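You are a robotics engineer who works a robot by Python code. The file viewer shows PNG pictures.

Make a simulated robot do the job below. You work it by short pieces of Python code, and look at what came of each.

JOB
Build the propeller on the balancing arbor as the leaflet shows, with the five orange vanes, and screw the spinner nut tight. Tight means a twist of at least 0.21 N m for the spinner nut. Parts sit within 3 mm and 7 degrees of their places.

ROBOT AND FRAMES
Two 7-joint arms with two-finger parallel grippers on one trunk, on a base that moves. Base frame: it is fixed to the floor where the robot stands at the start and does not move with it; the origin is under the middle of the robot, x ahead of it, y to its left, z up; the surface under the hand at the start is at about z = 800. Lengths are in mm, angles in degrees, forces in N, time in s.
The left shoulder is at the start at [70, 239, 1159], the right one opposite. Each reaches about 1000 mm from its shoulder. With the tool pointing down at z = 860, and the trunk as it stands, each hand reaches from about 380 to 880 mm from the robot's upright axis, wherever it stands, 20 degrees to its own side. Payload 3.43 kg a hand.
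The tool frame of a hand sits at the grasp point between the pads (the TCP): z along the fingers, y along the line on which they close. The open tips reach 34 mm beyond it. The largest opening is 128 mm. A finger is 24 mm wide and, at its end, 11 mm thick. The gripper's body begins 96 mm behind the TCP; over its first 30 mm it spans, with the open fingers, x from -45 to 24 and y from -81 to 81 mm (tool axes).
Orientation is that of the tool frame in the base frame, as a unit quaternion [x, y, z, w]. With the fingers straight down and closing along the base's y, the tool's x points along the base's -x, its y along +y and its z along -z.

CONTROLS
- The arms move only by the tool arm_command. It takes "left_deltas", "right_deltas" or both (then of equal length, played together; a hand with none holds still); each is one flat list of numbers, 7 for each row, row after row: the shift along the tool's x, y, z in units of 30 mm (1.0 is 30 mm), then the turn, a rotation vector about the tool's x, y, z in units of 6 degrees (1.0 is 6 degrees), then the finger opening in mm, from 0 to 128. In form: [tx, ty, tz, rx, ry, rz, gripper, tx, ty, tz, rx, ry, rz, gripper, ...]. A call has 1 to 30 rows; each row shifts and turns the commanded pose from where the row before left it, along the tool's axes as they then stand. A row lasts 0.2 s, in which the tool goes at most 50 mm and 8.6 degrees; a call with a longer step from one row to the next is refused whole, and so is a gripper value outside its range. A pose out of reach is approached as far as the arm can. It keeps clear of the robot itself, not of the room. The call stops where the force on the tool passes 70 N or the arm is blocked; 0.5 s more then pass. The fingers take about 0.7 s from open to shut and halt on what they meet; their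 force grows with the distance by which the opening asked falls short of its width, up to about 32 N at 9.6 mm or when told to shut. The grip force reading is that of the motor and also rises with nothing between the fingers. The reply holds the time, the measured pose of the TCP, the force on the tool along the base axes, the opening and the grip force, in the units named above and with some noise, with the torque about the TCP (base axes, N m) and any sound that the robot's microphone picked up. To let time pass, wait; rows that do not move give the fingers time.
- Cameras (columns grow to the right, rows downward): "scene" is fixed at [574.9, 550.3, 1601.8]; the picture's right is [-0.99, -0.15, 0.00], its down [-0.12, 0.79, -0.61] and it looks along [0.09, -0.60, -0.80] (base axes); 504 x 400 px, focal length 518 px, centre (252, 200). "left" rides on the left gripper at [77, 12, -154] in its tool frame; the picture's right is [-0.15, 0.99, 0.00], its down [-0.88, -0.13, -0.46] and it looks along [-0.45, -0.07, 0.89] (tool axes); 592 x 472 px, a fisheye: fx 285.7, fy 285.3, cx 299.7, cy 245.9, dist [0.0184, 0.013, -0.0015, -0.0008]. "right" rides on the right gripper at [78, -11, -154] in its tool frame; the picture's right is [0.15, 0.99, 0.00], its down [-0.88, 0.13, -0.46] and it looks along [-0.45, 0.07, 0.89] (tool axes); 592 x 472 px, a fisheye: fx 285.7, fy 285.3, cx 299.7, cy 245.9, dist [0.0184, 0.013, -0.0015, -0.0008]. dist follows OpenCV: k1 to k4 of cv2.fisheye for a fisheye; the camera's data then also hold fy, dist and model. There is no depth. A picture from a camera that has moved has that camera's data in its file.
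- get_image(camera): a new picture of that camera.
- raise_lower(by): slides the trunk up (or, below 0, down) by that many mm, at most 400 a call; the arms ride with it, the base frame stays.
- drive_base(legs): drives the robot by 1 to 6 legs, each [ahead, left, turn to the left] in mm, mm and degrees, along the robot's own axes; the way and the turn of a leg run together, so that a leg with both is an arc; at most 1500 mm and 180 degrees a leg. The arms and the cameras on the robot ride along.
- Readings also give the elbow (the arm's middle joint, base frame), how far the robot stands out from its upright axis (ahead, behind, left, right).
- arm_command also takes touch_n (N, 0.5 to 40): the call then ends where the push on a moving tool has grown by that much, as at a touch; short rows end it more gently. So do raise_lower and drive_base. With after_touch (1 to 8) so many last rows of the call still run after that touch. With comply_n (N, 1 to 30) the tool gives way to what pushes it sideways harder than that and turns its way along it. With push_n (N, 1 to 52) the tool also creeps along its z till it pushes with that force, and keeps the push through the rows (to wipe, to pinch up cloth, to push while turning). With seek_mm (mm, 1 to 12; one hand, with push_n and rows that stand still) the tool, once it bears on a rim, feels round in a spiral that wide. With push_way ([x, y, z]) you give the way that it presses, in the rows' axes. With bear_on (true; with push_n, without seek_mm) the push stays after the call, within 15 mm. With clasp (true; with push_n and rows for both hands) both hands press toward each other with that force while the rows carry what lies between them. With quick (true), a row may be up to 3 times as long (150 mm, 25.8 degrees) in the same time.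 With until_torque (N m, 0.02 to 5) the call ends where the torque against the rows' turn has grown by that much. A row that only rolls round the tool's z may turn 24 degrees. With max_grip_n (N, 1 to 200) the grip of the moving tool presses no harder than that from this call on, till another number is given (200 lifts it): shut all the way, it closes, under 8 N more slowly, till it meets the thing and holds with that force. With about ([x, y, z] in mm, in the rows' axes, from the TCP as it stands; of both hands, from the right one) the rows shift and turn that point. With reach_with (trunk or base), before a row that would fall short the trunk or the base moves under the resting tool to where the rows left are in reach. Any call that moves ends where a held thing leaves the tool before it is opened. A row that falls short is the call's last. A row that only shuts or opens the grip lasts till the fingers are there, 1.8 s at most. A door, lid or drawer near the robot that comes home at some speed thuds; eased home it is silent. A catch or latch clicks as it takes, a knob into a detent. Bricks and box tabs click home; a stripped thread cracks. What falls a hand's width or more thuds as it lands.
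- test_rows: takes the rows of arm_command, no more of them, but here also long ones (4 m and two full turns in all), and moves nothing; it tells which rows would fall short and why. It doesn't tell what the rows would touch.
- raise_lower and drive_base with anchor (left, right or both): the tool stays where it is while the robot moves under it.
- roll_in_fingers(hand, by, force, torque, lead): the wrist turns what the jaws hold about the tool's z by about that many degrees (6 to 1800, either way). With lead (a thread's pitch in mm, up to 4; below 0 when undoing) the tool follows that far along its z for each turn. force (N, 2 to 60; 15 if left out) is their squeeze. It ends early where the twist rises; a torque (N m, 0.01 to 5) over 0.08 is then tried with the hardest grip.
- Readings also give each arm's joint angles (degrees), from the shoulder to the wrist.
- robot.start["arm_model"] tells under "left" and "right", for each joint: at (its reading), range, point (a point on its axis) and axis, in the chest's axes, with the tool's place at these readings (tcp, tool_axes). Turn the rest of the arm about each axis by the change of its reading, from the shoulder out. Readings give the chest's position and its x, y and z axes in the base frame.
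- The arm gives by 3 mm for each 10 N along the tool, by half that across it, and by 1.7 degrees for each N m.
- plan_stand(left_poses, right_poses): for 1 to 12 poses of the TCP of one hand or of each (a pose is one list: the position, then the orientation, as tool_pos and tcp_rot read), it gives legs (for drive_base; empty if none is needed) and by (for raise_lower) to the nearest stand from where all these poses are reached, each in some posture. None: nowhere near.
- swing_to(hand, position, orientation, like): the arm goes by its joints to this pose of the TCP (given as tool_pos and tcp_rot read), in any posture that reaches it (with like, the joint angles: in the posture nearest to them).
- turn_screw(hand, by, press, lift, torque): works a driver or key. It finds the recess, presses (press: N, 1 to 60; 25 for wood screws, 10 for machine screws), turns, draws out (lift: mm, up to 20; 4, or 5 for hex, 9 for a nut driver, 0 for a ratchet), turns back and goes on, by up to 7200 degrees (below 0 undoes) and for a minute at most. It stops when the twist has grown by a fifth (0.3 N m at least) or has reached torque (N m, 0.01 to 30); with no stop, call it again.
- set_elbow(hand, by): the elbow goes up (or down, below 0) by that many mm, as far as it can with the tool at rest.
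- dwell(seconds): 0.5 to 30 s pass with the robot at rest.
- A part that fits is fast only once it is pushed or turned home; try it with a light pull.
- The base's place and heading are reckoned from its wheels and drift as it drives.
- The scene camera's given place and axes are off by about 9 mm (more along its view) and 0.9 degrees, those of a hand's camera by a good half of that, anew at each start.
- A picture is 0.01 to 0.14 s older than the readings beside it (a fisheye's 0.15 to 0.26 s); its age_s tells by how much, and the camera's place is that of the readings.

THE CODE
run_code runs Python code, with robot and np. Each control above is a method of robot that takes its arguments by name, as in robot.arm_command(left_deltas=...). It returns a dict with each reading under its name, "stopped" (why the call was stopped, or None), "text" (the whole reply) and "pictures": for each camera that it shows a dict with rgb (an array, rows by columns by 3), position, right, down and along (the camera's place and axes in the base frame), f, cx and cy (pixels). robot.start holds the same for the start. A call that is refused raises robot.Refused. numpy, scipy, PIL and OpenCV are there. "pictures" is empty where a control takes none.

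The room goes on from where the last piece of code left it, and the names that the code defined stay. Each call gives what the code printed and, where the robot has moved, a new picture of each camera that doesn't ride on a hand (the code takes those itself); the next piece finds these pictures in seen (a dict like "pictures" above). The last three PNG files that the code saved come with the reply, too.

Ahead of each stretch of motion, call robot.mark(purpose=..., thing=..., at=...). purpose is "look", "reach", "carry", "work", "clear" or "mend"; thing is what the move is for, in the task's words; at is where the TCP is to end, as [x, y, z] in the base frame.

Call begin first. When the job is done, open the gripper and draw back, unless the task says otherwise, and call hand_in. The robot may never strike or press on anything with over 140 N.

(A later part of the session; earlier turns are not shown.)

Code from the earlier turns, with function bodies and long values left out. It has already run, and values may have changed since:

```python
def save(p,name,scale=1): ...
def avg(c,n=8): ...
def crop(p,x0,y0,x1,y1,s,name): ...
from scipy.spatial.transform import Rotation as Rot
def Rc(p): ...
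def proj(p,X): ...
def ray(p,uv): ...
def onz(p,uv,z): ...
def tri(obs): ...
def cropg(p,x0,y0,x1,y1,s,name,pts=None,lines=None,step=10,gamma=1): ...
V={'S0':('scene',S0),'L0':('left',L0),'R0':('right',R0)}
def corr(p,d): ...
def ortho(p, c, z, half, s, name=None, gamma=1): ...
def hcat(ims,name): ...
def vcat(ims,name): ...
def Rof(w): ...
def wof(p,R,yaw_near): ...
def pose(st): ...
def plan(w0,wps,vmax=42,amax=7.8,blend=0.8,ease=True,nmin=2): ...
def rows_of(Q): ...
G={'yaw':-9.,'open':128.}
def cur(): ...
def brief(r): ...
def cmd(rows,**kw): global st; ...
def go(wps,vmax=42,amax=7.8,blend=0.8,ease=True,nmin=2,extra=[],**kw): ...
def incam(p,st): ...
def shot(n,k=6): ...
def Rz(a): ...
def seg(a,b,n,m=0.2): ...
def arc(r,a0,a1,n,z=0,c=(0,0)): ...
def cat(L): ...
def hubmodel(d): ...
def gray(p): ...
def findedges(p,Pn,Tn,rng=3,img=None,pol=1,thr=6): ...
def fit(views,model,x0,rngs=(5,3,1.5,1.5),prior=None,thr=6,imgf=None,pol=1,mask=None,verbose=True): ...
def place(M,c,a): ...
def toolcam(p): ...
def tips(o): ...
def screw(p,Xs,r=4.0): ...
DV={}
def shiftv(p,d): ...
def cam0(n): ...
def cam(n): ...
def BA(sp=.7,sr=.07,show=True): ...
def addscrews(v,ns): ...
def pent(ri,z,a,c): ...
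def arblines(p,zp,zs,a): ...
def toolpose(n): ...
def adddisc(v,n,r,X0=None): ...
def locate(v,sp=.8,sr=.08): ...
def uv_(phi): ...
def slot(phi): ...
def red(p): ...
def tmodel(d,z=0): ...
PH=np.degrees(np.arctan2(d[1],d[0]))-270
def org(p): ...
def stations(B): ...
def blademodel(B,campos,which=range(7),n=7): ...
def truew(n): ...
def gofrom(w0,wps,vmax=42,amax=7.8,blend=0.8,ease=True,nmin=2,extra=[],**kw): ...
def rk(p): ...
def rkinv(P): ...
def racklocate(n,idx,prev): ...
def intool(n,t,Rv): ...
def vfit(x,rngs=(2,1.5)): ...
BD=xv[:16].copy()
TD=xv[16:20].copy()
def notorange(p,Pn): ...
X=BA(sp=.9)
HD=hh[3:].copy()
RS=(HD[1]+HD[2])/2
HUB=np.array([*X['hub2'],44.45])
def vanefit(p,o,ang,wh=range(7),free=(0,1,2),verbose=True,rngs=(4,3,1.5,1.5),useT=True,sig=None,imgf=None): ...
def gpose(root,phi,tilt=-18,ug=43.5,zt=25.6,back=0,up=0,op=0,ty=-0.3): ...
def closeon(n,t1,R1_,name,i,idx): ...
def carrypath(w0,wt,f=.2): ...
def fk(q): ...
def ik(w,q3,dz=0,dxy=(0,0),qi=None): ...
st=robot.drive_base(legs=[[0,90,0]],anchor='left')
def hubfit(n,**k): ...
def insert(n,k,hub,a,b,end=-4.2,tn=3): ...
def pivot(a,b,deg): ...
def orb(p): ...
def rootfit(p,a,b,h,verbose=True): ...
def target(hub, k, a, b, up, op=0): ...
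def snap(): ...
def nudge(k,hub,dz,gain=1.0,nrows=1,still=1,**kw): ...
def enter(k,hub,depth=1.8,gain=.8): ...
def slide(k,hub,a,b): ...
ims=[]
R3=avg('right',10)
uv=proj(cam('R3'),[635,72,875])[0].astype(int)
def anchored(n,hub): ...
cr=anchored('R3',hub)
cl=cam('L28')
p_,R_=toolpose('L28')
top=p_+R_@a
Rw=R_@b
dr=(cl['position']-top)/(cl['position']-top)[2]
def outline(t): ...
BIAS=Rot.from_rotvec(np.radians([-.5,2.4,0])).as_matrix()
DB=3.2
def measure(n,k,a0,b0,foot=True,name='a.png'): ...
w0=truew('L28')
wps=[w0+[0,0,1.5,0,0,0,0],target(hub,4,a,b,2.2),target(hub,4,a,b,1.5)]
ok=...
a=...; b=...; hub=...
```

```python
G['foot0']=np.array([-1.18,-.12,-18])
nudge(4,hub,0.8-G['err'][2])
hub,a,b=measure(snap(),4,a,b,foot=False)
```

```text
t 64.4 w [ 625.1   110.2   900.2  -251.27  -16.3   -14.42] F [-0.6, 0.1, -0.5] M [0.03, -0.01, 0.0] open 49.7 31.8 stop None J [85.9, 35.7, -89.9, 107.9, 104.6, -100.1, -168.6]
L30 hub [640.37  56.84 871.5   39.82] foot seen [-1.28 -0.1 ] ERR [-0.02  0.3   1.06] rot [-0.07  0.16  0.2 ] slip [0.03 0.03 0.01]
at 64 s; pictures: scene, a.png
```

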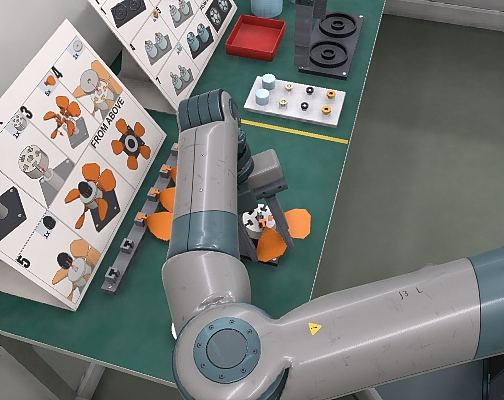

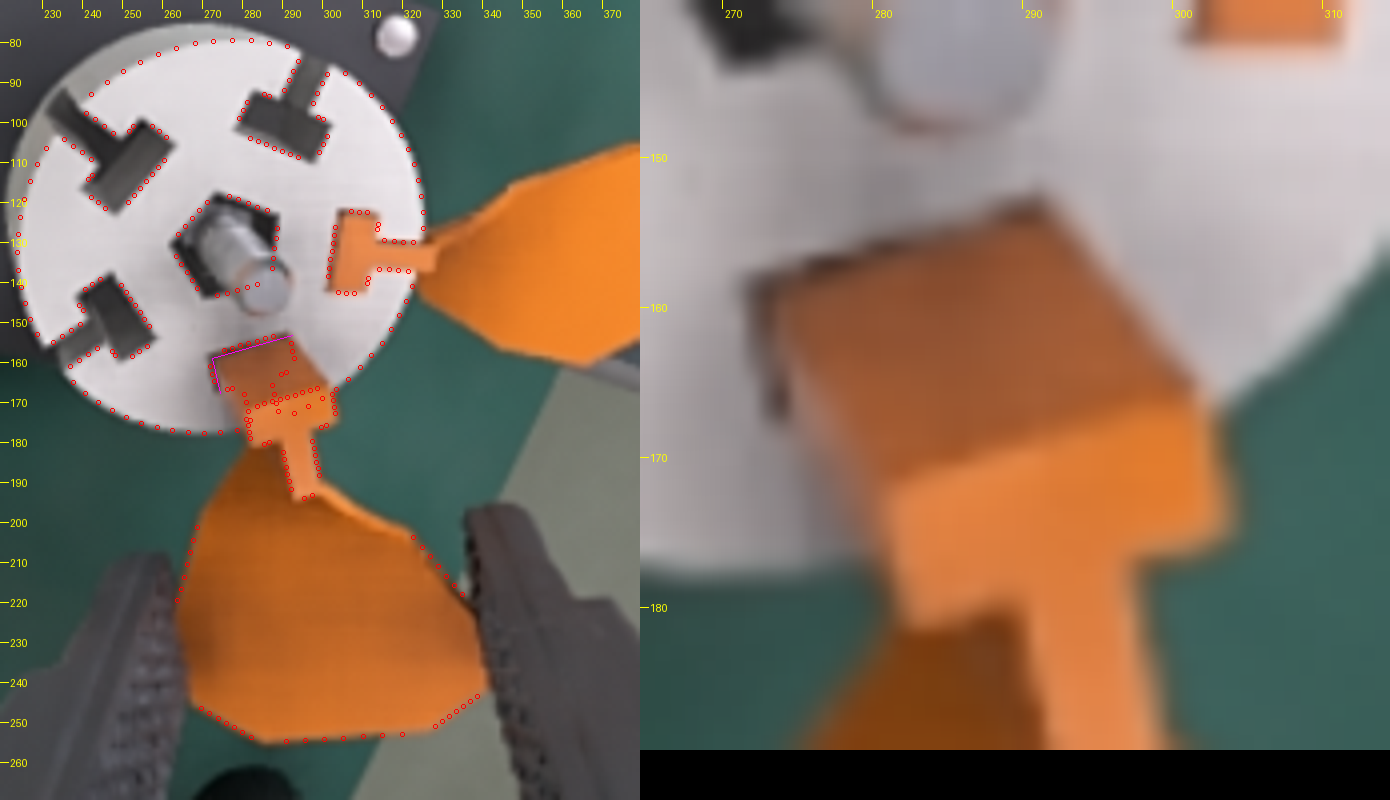

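```python
G['err']=G['err']+[-.08,.12,0]
enter(4,hub,gain=1)
hub,a,b=measure(snap(),4,a,b,foot=False)
```

```text
t 65.7 w [ 624.6   110.8   897.9  -251.27  -16.3   -14.42] F [0.5, -0.8, -0.6] M [-0.02, 0.01, 0.01] open 49.7 31.7 stop None J [85.6, 35.6, -90.0, 107.7, 104.2, -100.0, -168.8]
L31 hub [642.2   55.79 871.83  39.85] foot seen [-0.64  0.31] ERR [ 0.33 -0.22 -2.08] rot [0.05 0.11 0.02] slip [ 0.03 -0.   -0.01]
at 66 s; pictures: scene, a.png
```

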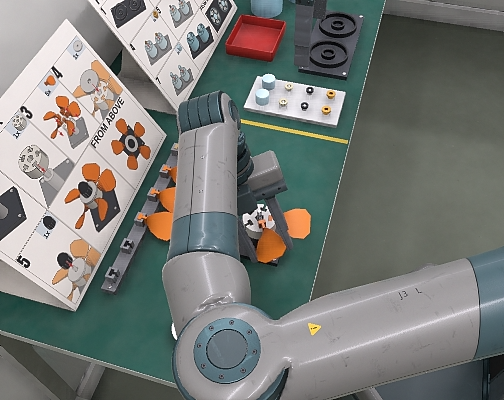

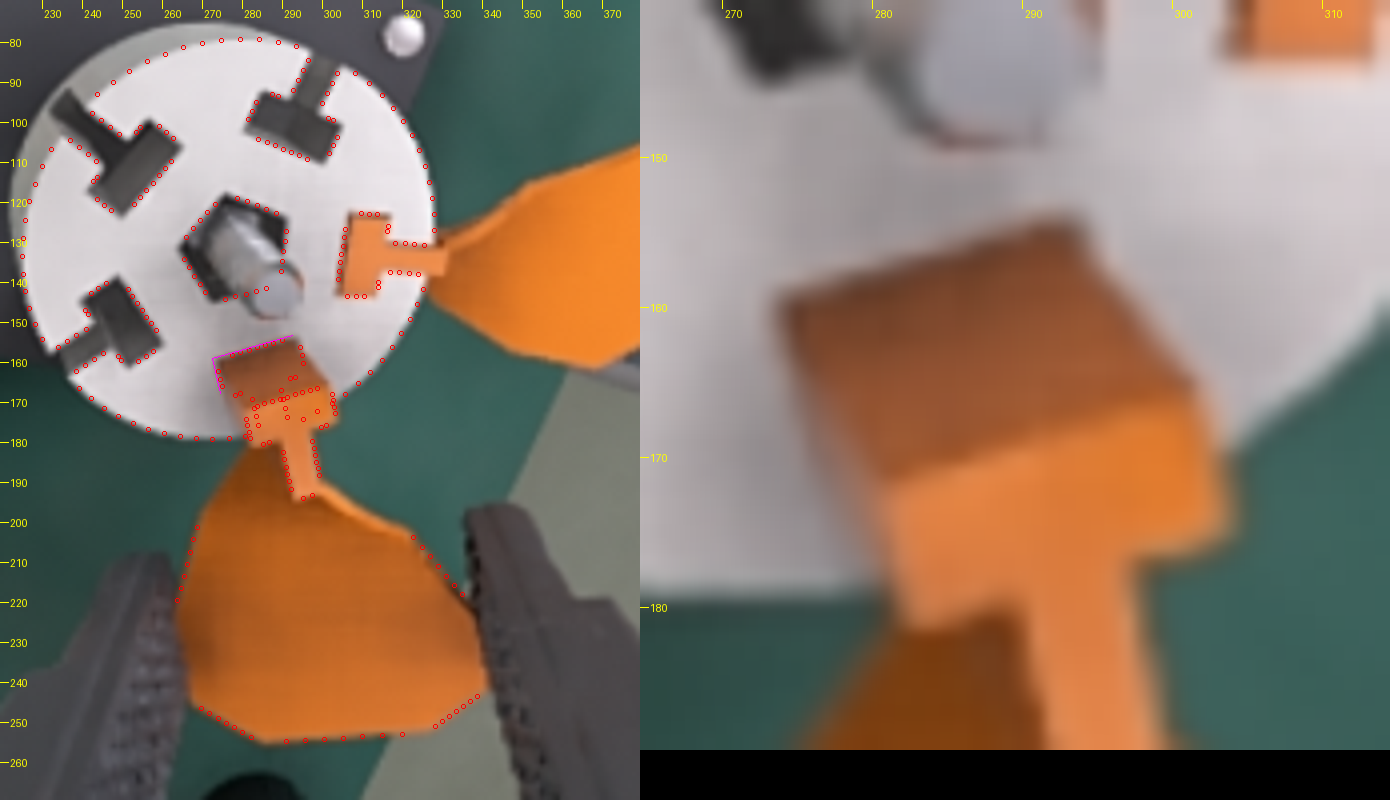

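```python
robot.mark(purpose="carry",thing="second orange vane",at=[625,111,882])
def slide(k,hub,a,b,end=-18.3):
    r=nudge(k,hub,-8-G['err'][2],gain=.7,nrows=3,still=0,touch_n=3)
    hub,a,b=measure(snap(),k,a,b,foot=False)
    if r['stopped'] or np.linalg.norm(G['slip'])>1.5: return hub,a,b
    r=nudge(k,hub,end-G['err'][2],gain=.7,nrows=4,still=0,touch_n=3)
    return measure(snap(),k,a,b,foot=False)
hub,a,b=slide(4,hub,a,b)
```

```text
t 66.7 w [ 626.4   110.1   894.   -251.27  -16.3   -14.42] F [-0.6, 0.5, 0.0] M [0.0, -0.04, 0.02] open 49.7 31.9 stop None J [85.1, 35.5, -90.1, 107.5, 103.7, -99.7, -168.8]
L32 hub [641.85  55.1  871.11  39.67] foot seen [2.08 1.19] ERR [-0.22  0.09 -6.76] rot [0.14 0.05 0.17] slip [ 0.04 -0.06  0.04]
t 67.8 w [ 624.4   110.    881.1  -251.27  -16.3   -14.42] F [-1.0, 1.5, 1.4] M [0.0, 0.0, 0.03] open 49.7 32.3 stop None J [84.1, 35.5, -90.5, 107.4, 102.6, -99.1, -169.2]
L33 hub [642.28  54.98 871.09  40.54] foot seen [-74.86 -37.43] ERR [  0.62   0.01 -17.82] rot [ 0.19 -0.27 -0.86] slip [ 0.02 -0.34 -0.24]
at 68 s; pictures: scene, a.png
```

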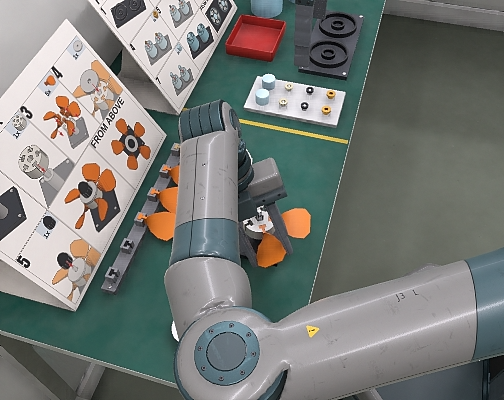

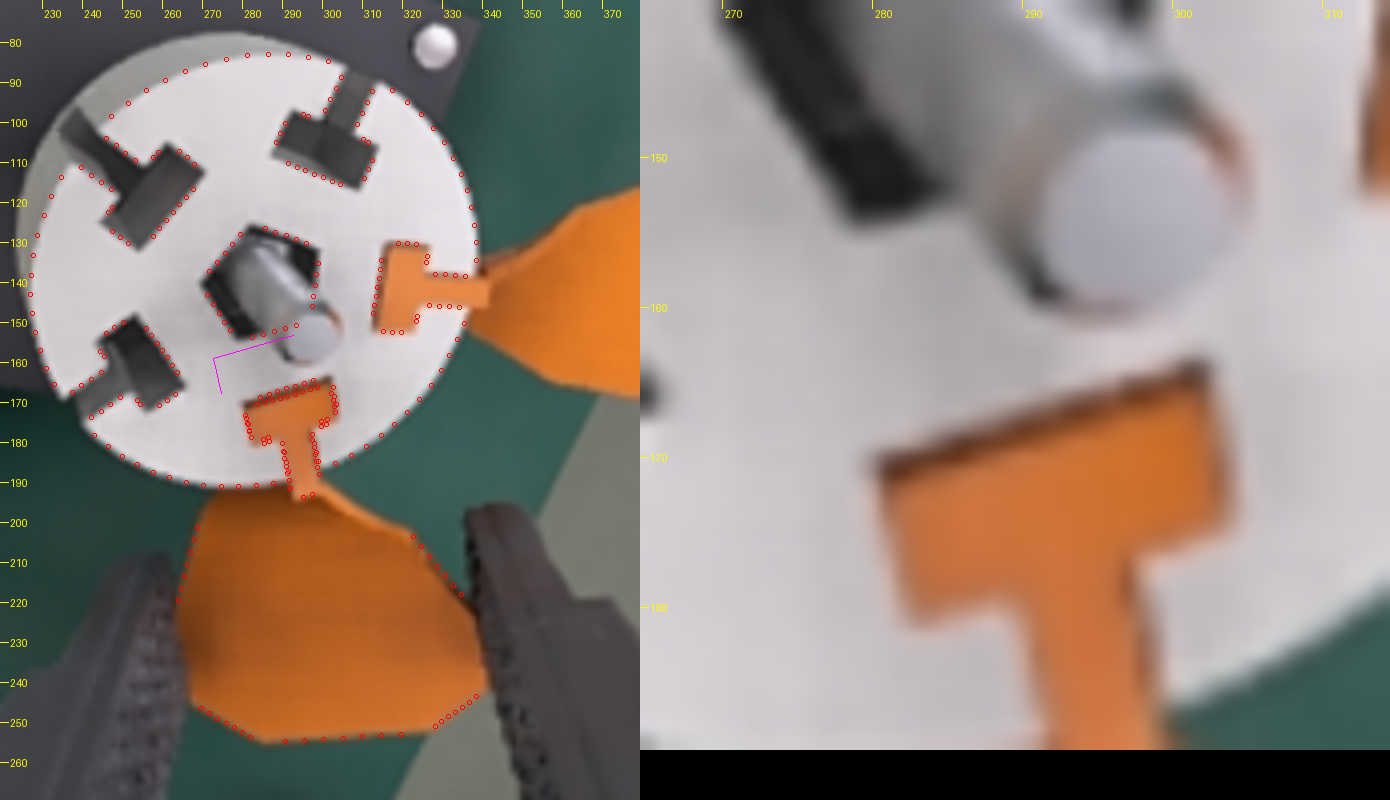

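```python
ORD={1:'first',2:'second',3:'third',4:'fourth',5:'fifth'}
def seated(n,ks):
    hb=hubfit(n,verbose=False)
    for k in ks:
        phi=hb[3]-72*k; s=hb[:3]+uv_(phi)[0]*RS
        x=fit([cam(n)],lambda x:place(tmodel(TD),s+Rz(phi)@[x[0],x[1],0],phi+x[2]),[0,0,0],rngs=(3,2,1.5),imgf=orb,verbose=False)
        cp=Rz(phi).T@(cam(n)['position']-s); print('slot',k,'T offset',x,'view',cp[:2]/cp[2])
def release(i,k):
    c=cur(); robot.mark(purpose="clear",thing=ORD[i]+" orange vane",at=[float(c[0]),float(c[1]),float(c[2]+60)])
    r=cmd([[0,0,0,0,0,0,59]]); brief(r); n=snap(); seated(n,[k]); cropg(V[n][1],200,70,400,270,4,'b.png')
def rackvane(i):
    n=snap(); DV[n]=np.zeros(6); o=X[f'T{i}']
    t,R,pts=vanefit(cam(n),o,PH,wh=[0,2,3,4,6],free=(0,1),rngs=(9,6,4),verbose=False)
    t,R,pts=vanefit(cam(n),t,PH,wh=[0,2,3,4,6],free=(0,1,2,5))
    print(n,'vane-map',t-o,truew(n),'in tool',intool(n,t+R@[50,0,-11.5],R)[0])
    cropg(V[n][1],200,70,460,270,4,'a.png',pts=pts); return t,R
release(2,4)
w0=truew(G['n']); g=gpose(X['T3'],PH,op=59)
robot.mark(purpose="reach",thing="third orange vane",at=[float(x) for x in g[:3]])
w1=w0.copy(); w1[:3]-=Rof(w0)[:,2]*22; w2=w1+[0,0,40,0,0,0,0]
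w3=w2+(g-w2)*.45; w3[2]=w2[2]-5
r=gofrom(w0,[w1,w2,w3,gpose(X['T3'],PH,back=50,op=59),gpose(X['T3'],PH,back=16,op=59)],vmax=36,blend=.6)
t1,R1_=rackvane(3)
```

```text
t 68.4 w [ 625.4   110.9   880.5  -251.43  -16.39  -14.49] F [0.1, 0.3, 0.3] M [0.0, 0.0, 0.03] open 59.3 0.1 stop None J [84.0, 35.6, -90.5, 107.4, 102.5, -99.1, -169.3]
slot 4 T offset [ 0.15 -0.2  -0.13] view [-0.54 -0.2 ]
t 71.6 w [ 822.1    71.6   863.   -189.17  -17.53    0.14] F [0.0, 0.3, 0.3] M [-0.03, 0.0, 0.01] open 59.3 0.2 stop None J [81.9, 35.4, -86.9, 82.7, 95.7, -74.7, -134.8]
fit [ 0.54  0.51 -2.04  0.25] n 70 med 0.109
L35 vane-map [-0.19 -0.25 -2.04] [ 822.75   70.96  860.72 -189.2   -17.57    0.01   59.  ] in tool [-6.88  1.34 44.33]
at 72 s; pictures: scene, b.png, a.png
```

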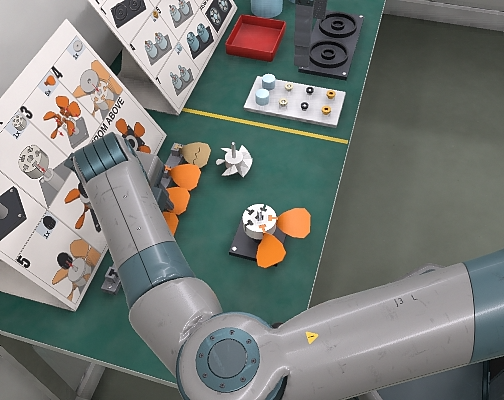

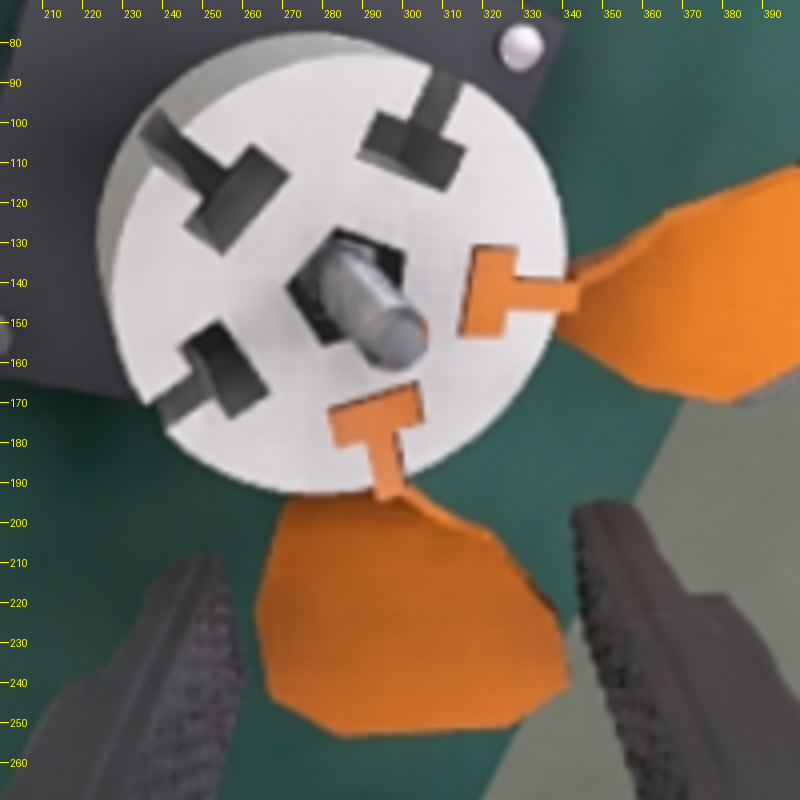

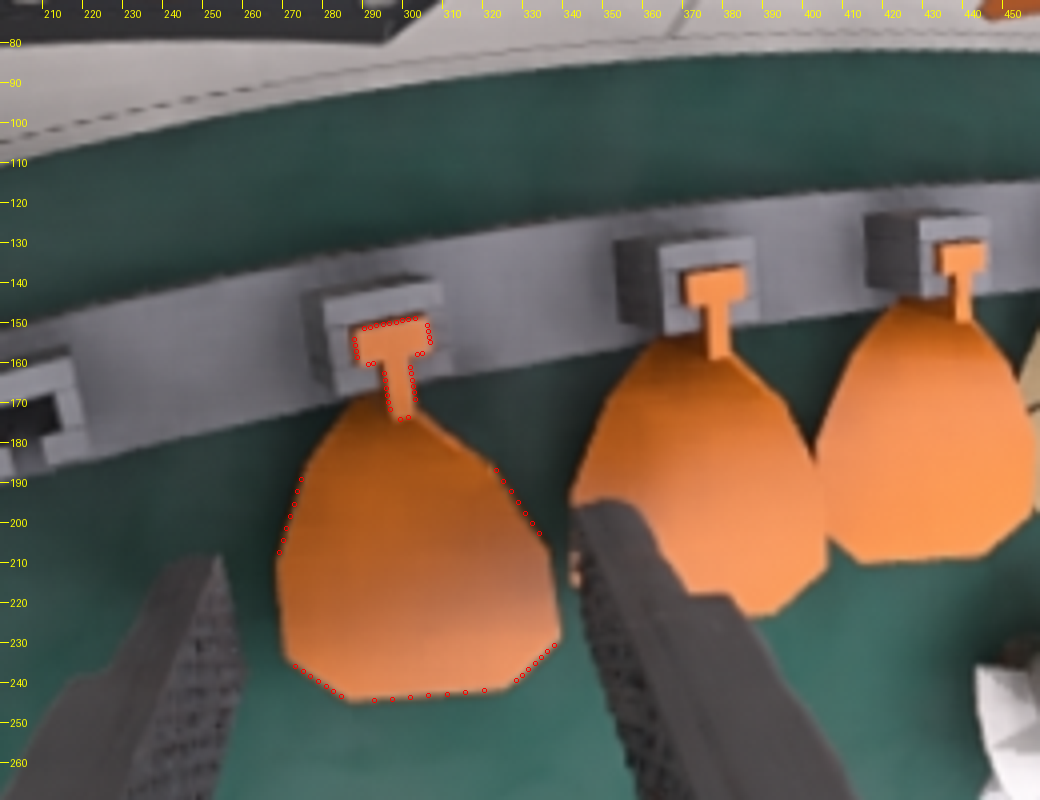

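```python
UG=39.5
def godown(i,t1):
    r=gofrom(truew(G['n']),[gpose(t1,PH,ug=UG,back=13,op=58,ty=-.6),gpose(t1,PH,ug=UG,back=-.3,op=55,ty=-.7)],vmax=6,blend=.4,extra=[[0,0,0,0,0,0,55]])
    return rackvane(i)
t1,R1_=godown(3,t1)
```

```text
t 73.1 w [ 825.7    65.6   844.9  -188.71  -17.99    0.1 ] F [0.1, -0.8, -0.3] M [0.02, -0.01, 0.04] open 56.2 0.0 stop None J [80.3, 34.6, -86.9, 81.5, 94.8, -73.1, -135.0]
fit [ 0.61  0.58 -2.12  0.12] n 68 med 0.111
L36 vane-map [-0.83 -1.4  -2.12] [ 825.06   64.44  843.25 -188.74  -17.92    0.08   55.  ] in tool [-10.76   1.63  26.23]
at 73 s; pictures: scene, a.png
```

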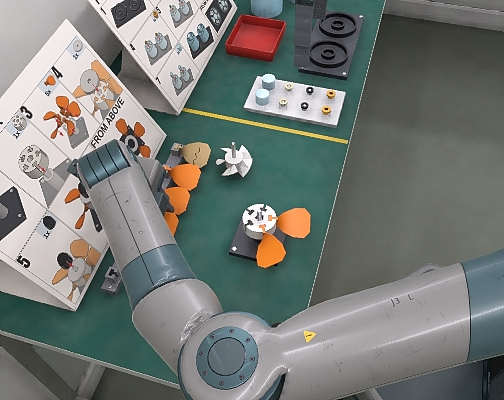

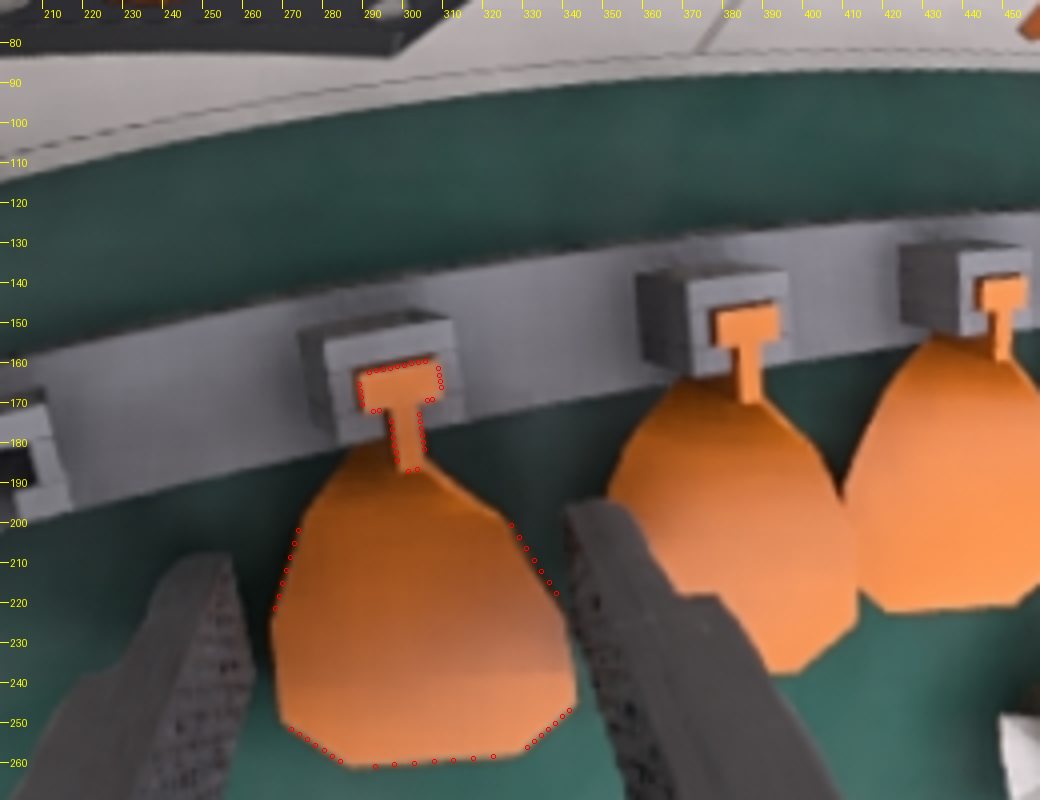

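```python
def closeon(i,t1,R1_):
    c=intool(G['n'],t1+R1_@[50,0,-11.5],R1_)[0]; d=c-[0,.5,24.6]; d[0]=0
    r=cmd([[*(d/30),0,0,0,55],[0,0,0,0,0,0,55]]+[[0]*7]*3); brief(r); print(r.get('left_mean force'))
    t,R=rackvane(i); n=G['n']
    tv,Rv=intool(n,t,Rz(PH)); a,b,_=vanefit(toolcam(V[n][1]),tv,Rv,wh=[0,2,3,4,6],free=range(6),sig=[30]*6)
    return a,b
a,b=closeon(3,t1,R1_)
```

```text
t 74.3 w [ 824.3    64.5   843.9  -188.94  -17.78   -0.11] F [-0.8, 2.2, 0.2] M [-0.01, 0.03, 0.09] open 49.6 31.6 stop None J [80.2, 34.3, -86.9, 81.1, 94.9, -73.4, -135.3]
[-0.62, 1.35, 1.28]
fit [ 0.03  0.43 -0.19 -1.36] n 70 med 0.153
L37 vane-map [ 0.3  -0.47 -0.19] [ 825.43   64.41  843.16 -189.06  -17.92   -0.07    0.  ] in tool [-10.02   0.06  23.62]
fit [ 0.26  0.38 -1.37 -0.63 -0.73 -1.35] n 76 med 0.095
at 74 s; pictures: scene, a.png
```

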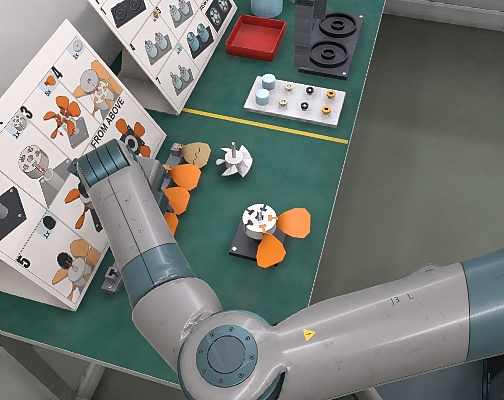

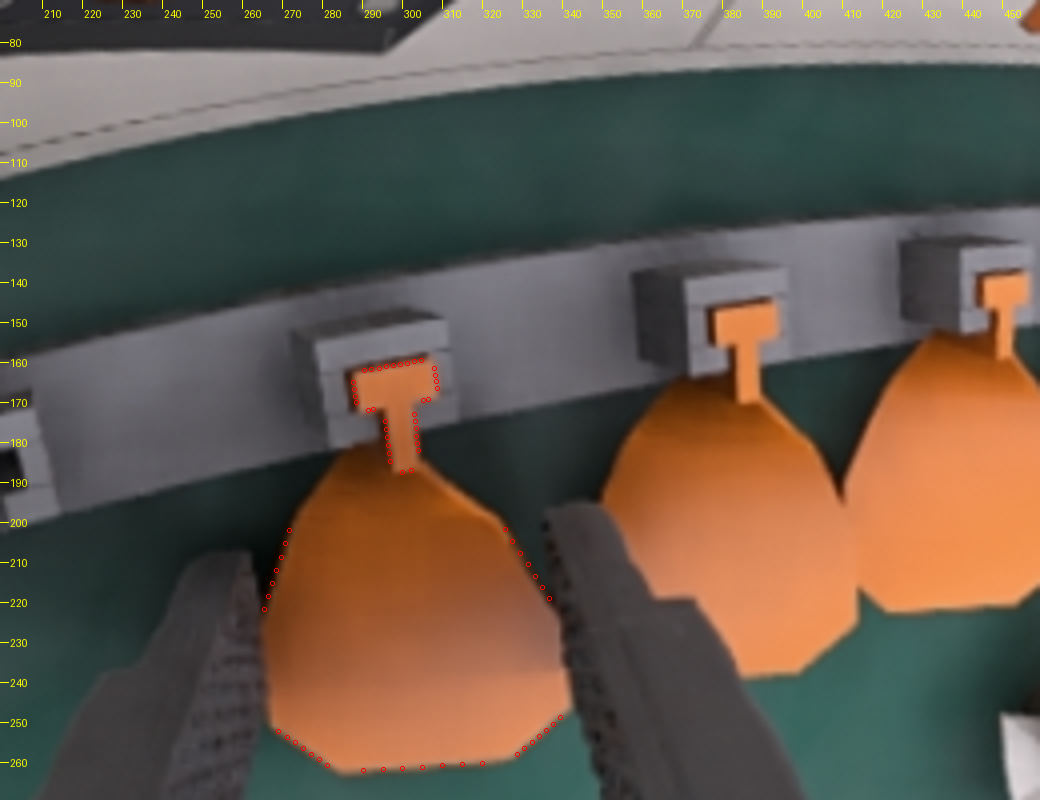

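```python
def liftout(i,k,a,b):
    robot.mark(purpose="carry",thing=ORD[i]+" orange vane",at=[float(x) for x in target(HUB,k,a,b,-18)[:3]])
    w0=truew(G['n']); F=np.array(st.get('left_mean force',[0,0,0]))*.15
    r=gofrom(w0,[w0+[F[0],F[1],3,0,0,0,0],w0+[F[0],F[1],26,0,0,0,0]],vmax=5,ease=False,touch_n=8)
    n=snap(); tc=toolcam(V[n][1]); a,b,pts=vanefit(tc,a,b,wh=[0,2,3,4],free=range(6),sig=[30]*6,rngs=(6,4,3,1.5,1.5))
    G['foot0']=np.array([-1.0,-.4,-18]); d=b.T@(tc['position']-a)-G['foot0']; G['foot']=G['foot0']+DB*d/d[2]
    cropg(V[n][1],200,70,460,270,4,'b.png',pts=pts); return r,a,b
b_=b; r,a,b=liftout(3,0,a,b)
if not r['stopped'] and np.degrees(Rot.from_matrix(b_.T@b).magnitude())<4:
    w0=truew(G['n']); wt=target(HUB,0,a,b,7); u,v=uv_(HUB[3])
    m2=wt.copy(); m2[:3]+=u*10+[0,0,14]; m2[3]-=8
    w1=w0+[0,0,25,0,0,0,0]; m1=w1+(m2-w1)*.3; m1[2]=m2[2]
    r=gofrom(w0,[w1,m1,m2,wt],vmax=30,amax=8.3,blend=.6)
    hub,a,b=measure(snap(),0,a,b)
```

```text
t 76.2 w [ 825.1    63.7   869.8  -189.06  -18.25   -0.05] F [0.4, 0.0, 0.8] M [0.0, 0.0, 0.01] open 49.6 31.9 stop None J [81.8, 34.7, -85.6, 81.9, 96.0, -75.4, -134.7]
fit [ 0.14  0.16 -0.34 -0.25 -0.11  0.1 ] n 67 med 0.062
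t 84.0 w [691.3   85.1  907.2   42.24 -19.47  -2.34] F [0.2, -0.5, -0.7] M [-0.01, -0.01, 0.0] open 49.6 32.3 stop None J [94.5, 27.0, -100.4, 97.7, 100.7, -98.9, 121.4]
L39 hub [642.51  54.75 871.92  40.52] foot seen [-1.01 -0.5 ] ERR [-1.76 -1.16  4.63] rot [ 0.48 -0.87 -0.28] slip [ 0.23 -0.25 -0.26]
at 84 s; pictures: scene, b.png, a.png
```

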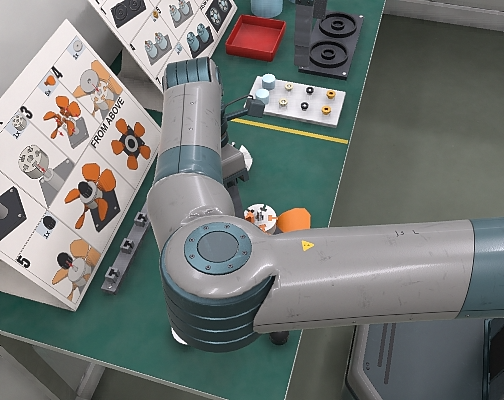

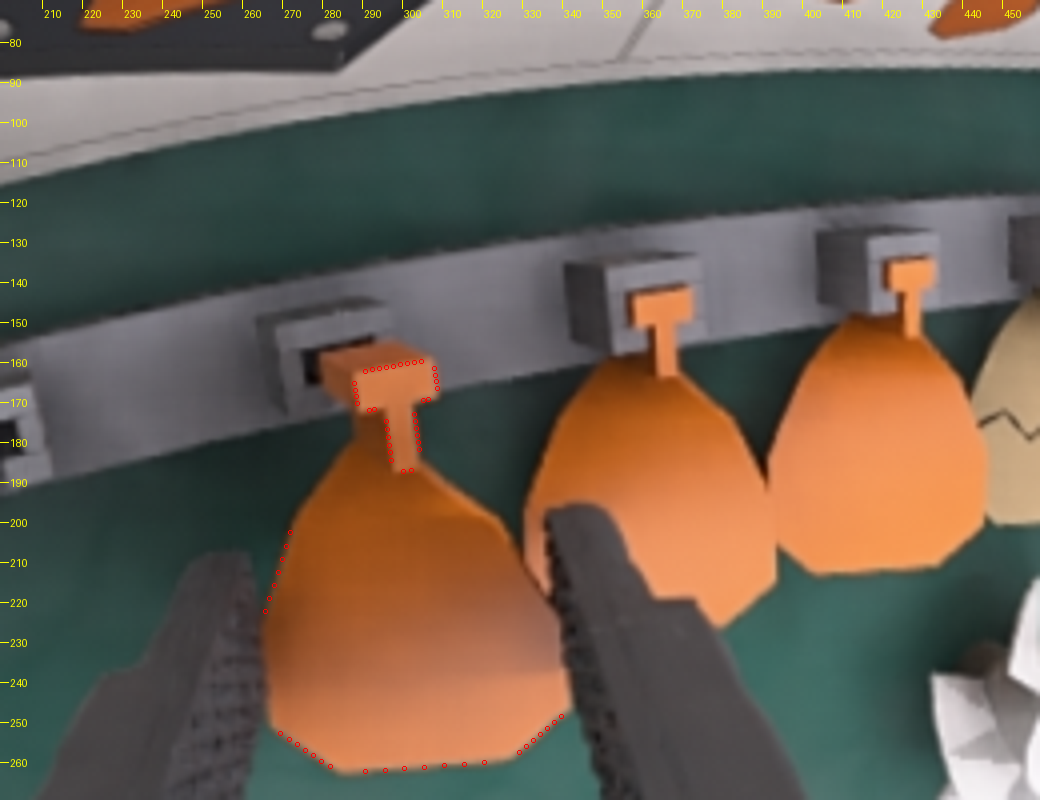

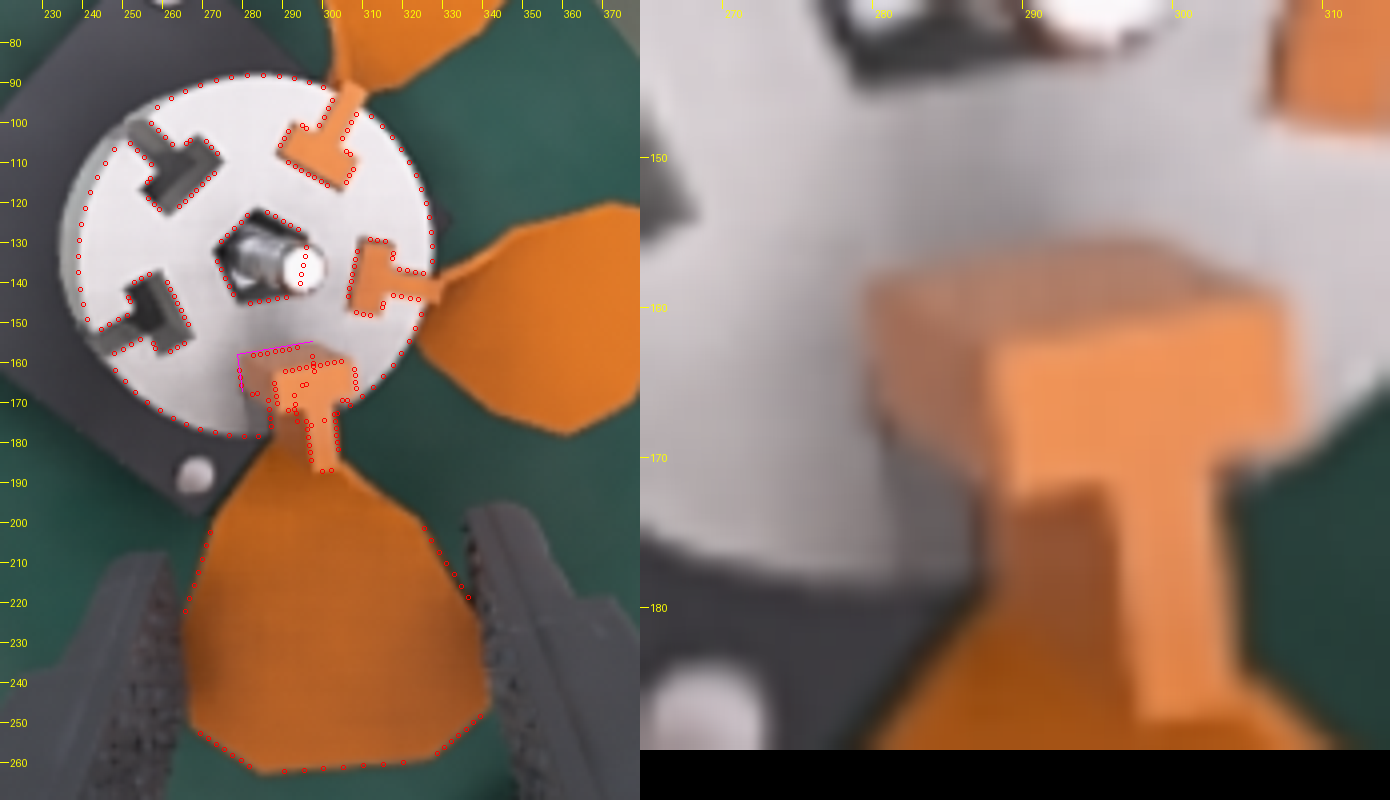

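```python
nudge(0,hub,1.2-G['err'][2],nrows=2)
hub,a,b=measure(snap(),0,a,b)
```

```text
t 84.8 w [691.9   88.2  902.3   42.24 -19.47  -2.34] F [-0.3, 0.0, 0.3] M [-0.03, 0.03, 0.01] open 49.6 31.6 stop None J [94.1, 27.3, -100.5, 97.7, 100.3, -98.7, 121.2]
L40 hub [643.86  56.53 871.22  40.44] foot seen [-1.11 -0.51] ERR [-0.33  0.03  1.56] rot [ 0.48 -0.84 -0.23] slip [0.   0.02 0.01]
at 85 s; pictures: scene, a.png
```

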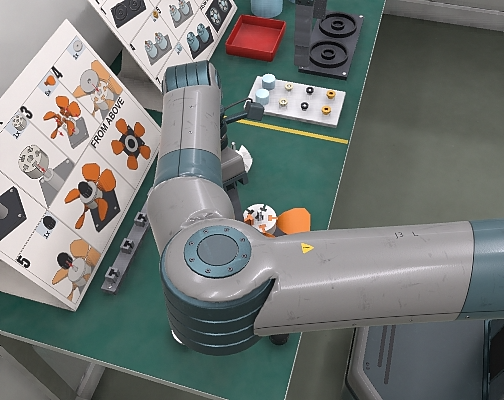

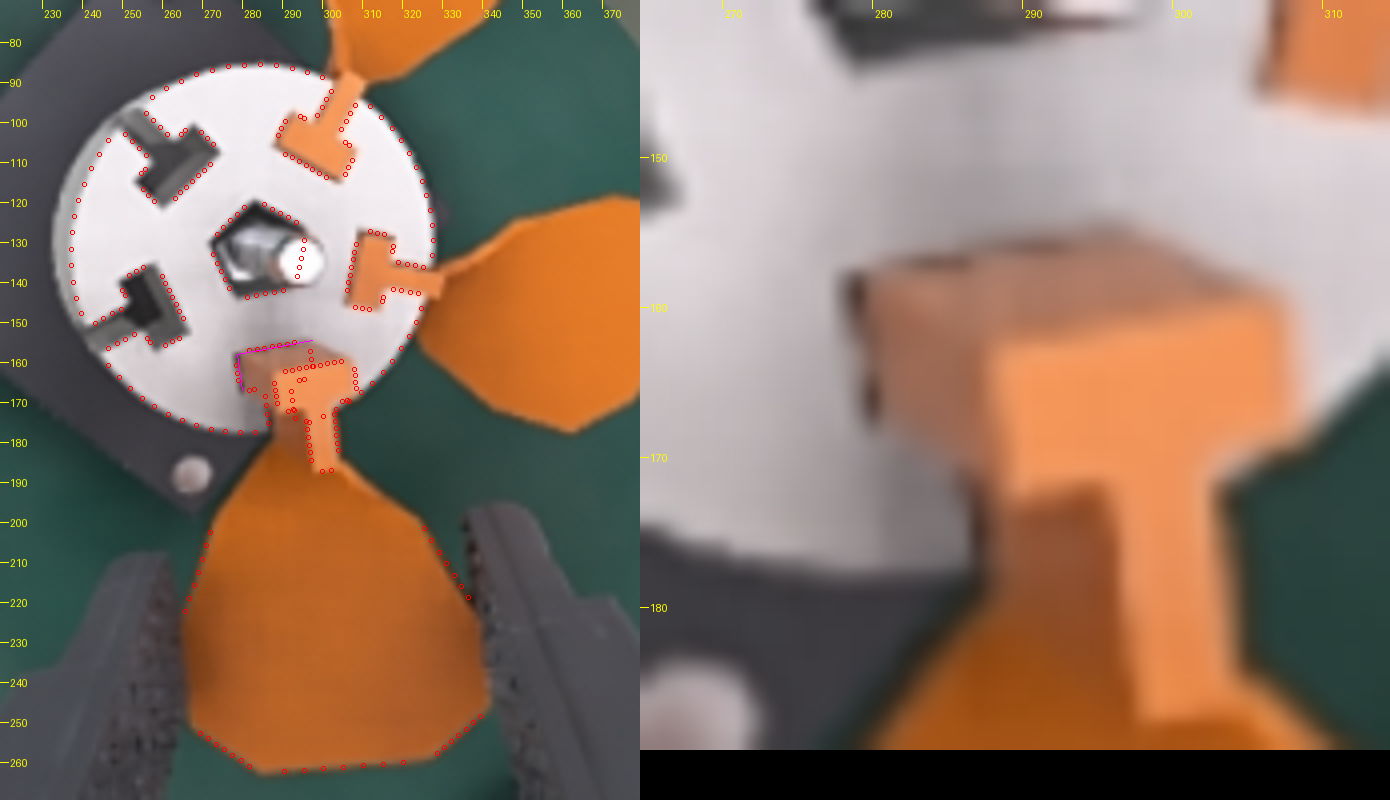

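```python
enter(0,hub,depth=2.2,gain=1)
hub,a,b=measure(snap(),0,a,b,foot=False)
```

```text
t 85.7 w [690.4   87.8  899.5   42.24 -19.41  -2.19] F [-0.2, 0.0, 0.4] M [-0.02, 0.04, 0.01] open 49.6 32.5 stop None J [93.8, 27.4, -100.6, 97.8, 100.0, -98.4, 121.2]
L41 hub [642.34  55.92 871.36  41.87] foot seen [-0.88 -0.07] ERR [ 0.02 -0.   -2.03] rot [ 0.39 -0.8  -1.52] slip [-0.01 -0.05  0.02]
at 86 s; pictures: scene, a.png
```

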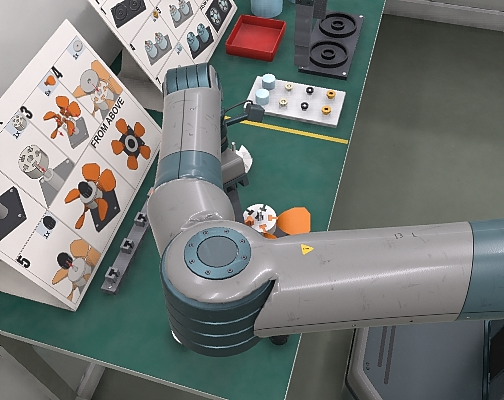

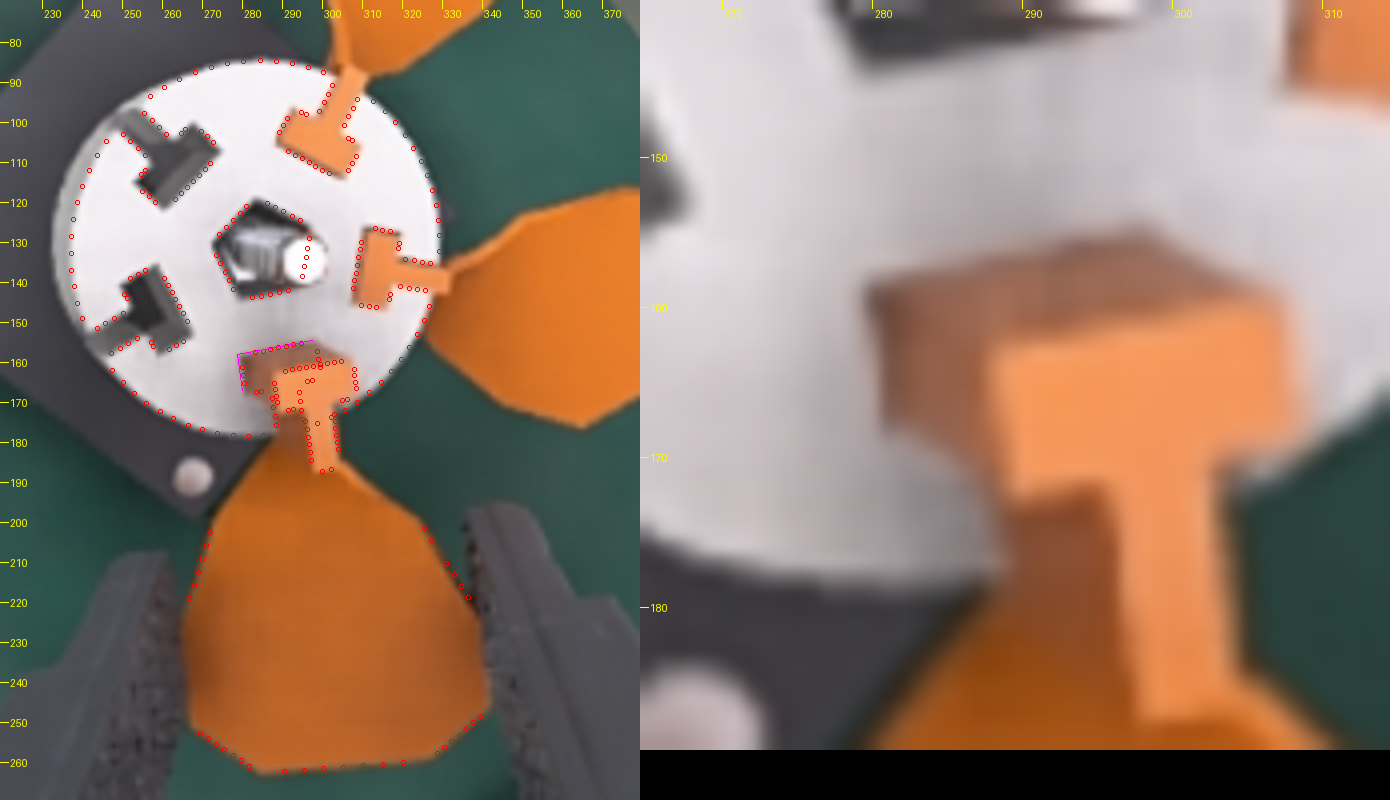

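```python
G['err']=G['err']+[0,.5,0]
hub,a,b=slide(0,hub,a,b)
```

```text
t 86.9 w [690.1   87.5  893.1   42.24 -19.41  -2.19] F [-1.3, -1.0, -0.5] M [-0.08, 0.02, 0.02] open 49.6 31.9 stop None J [93.3, 27.3, -100.8, 97.6, 99.5, -98.1, 121.1]
L42 hub [643.19  56.42 871.93  42.21] foot seen [ 0.63 -5.7 ] ERR [-0.06 -0.66 -8.34] rot [ 0.28 -0.85 -1.66] slip [-0.25  0.03  0.21]
t 88.0 w [690.5   89.3  884.7   42.24 -19.47  -2.34] F [0.2, -0.9, 1.7] M [-0.01, 0.07, 0.01] open 49.6 32.0 stop None J [93.1, 27.2, -102.0, 97.5, 99.2, -96.9, 121.0]
L43 hub [642.49  55.8  871.03  43.09] foot seen [-19.42 -53.37] ERR [  0.03  -0.04 -16.66] rot [ 0.33 -0.83 -2.63] slip [ 0.07 -0.1  -0.19]
at 88 s; pictures: scene, a.png
```

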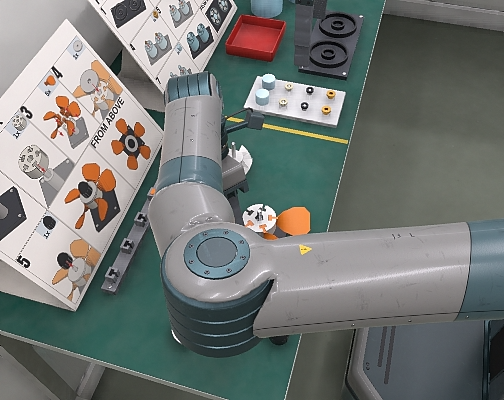

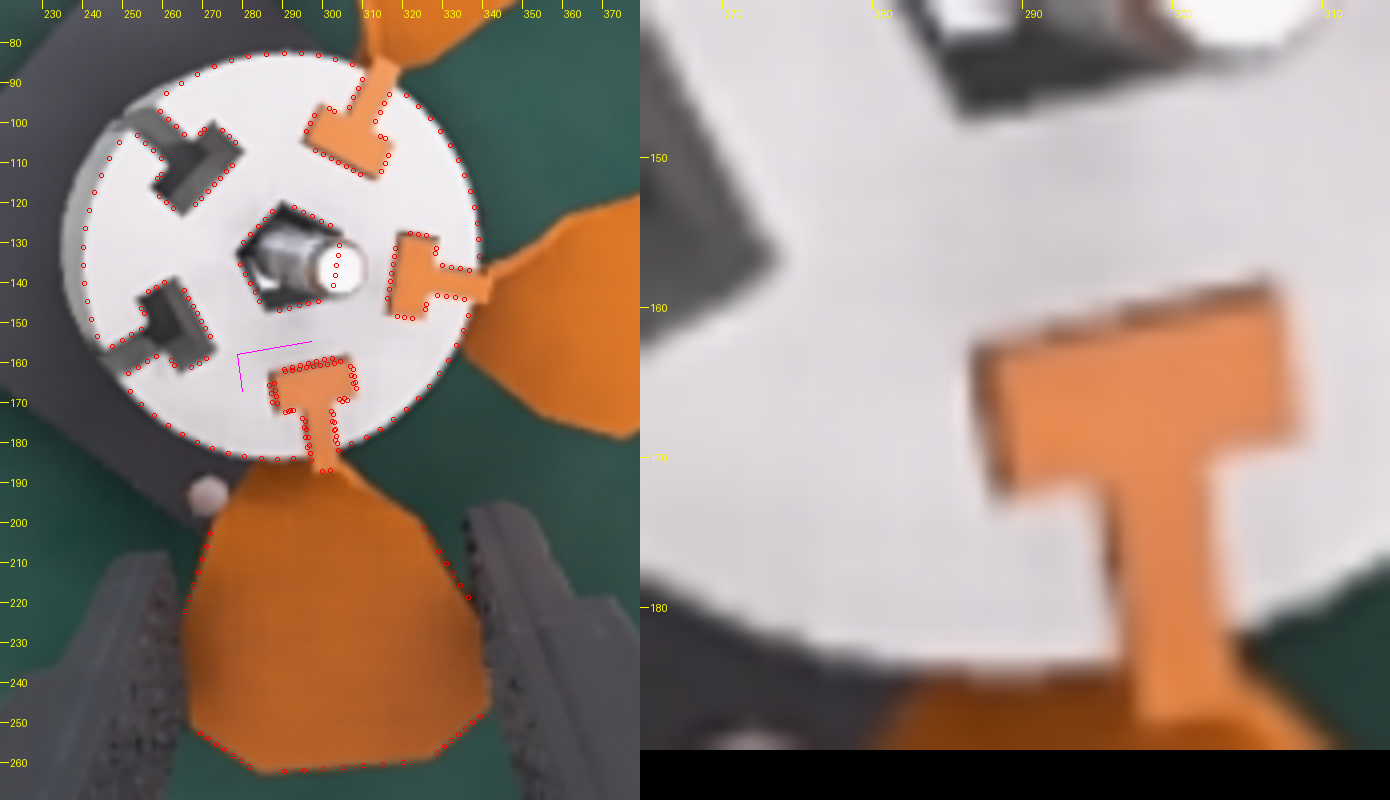

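```python
w0=truew(G['n']); wt=target(hub,0,a,b,-16.66); w=w0+(wt-w0)*.6; w[2]-=1.6
r=gofrom(w0,[w],vmax=1.2,amax=1,ease=False,touch_n=3)
hub,a,b=measure(snap(),0,a,b,foot=False); seated(G['n'],[0])
```

```text
t 88.8 w [691.7   89.7  883.7   43.45 -19.3   -1.62] F [-0.8, 0.2, 2.5] M [-0.03, 0.1, -0.03] open 49.6 31.8 stop None J [92.7, 27.6, -101.8, 97.3, 99.6, -96.4, 121.6]
L44 hub [643.24  56.93 871.76  43.63] foot seen [-46.36 -83.46] ERR [ -0.13  -0.19 -18.88] rot [ 0.19  0.94 -1.54] slip [0.05 1.25 0.39]
slot 0 T offset [ 0.07 -0.23 -0.38] view [-0.25 -0.31]
at 89 s; pictures: scene, a.png
```

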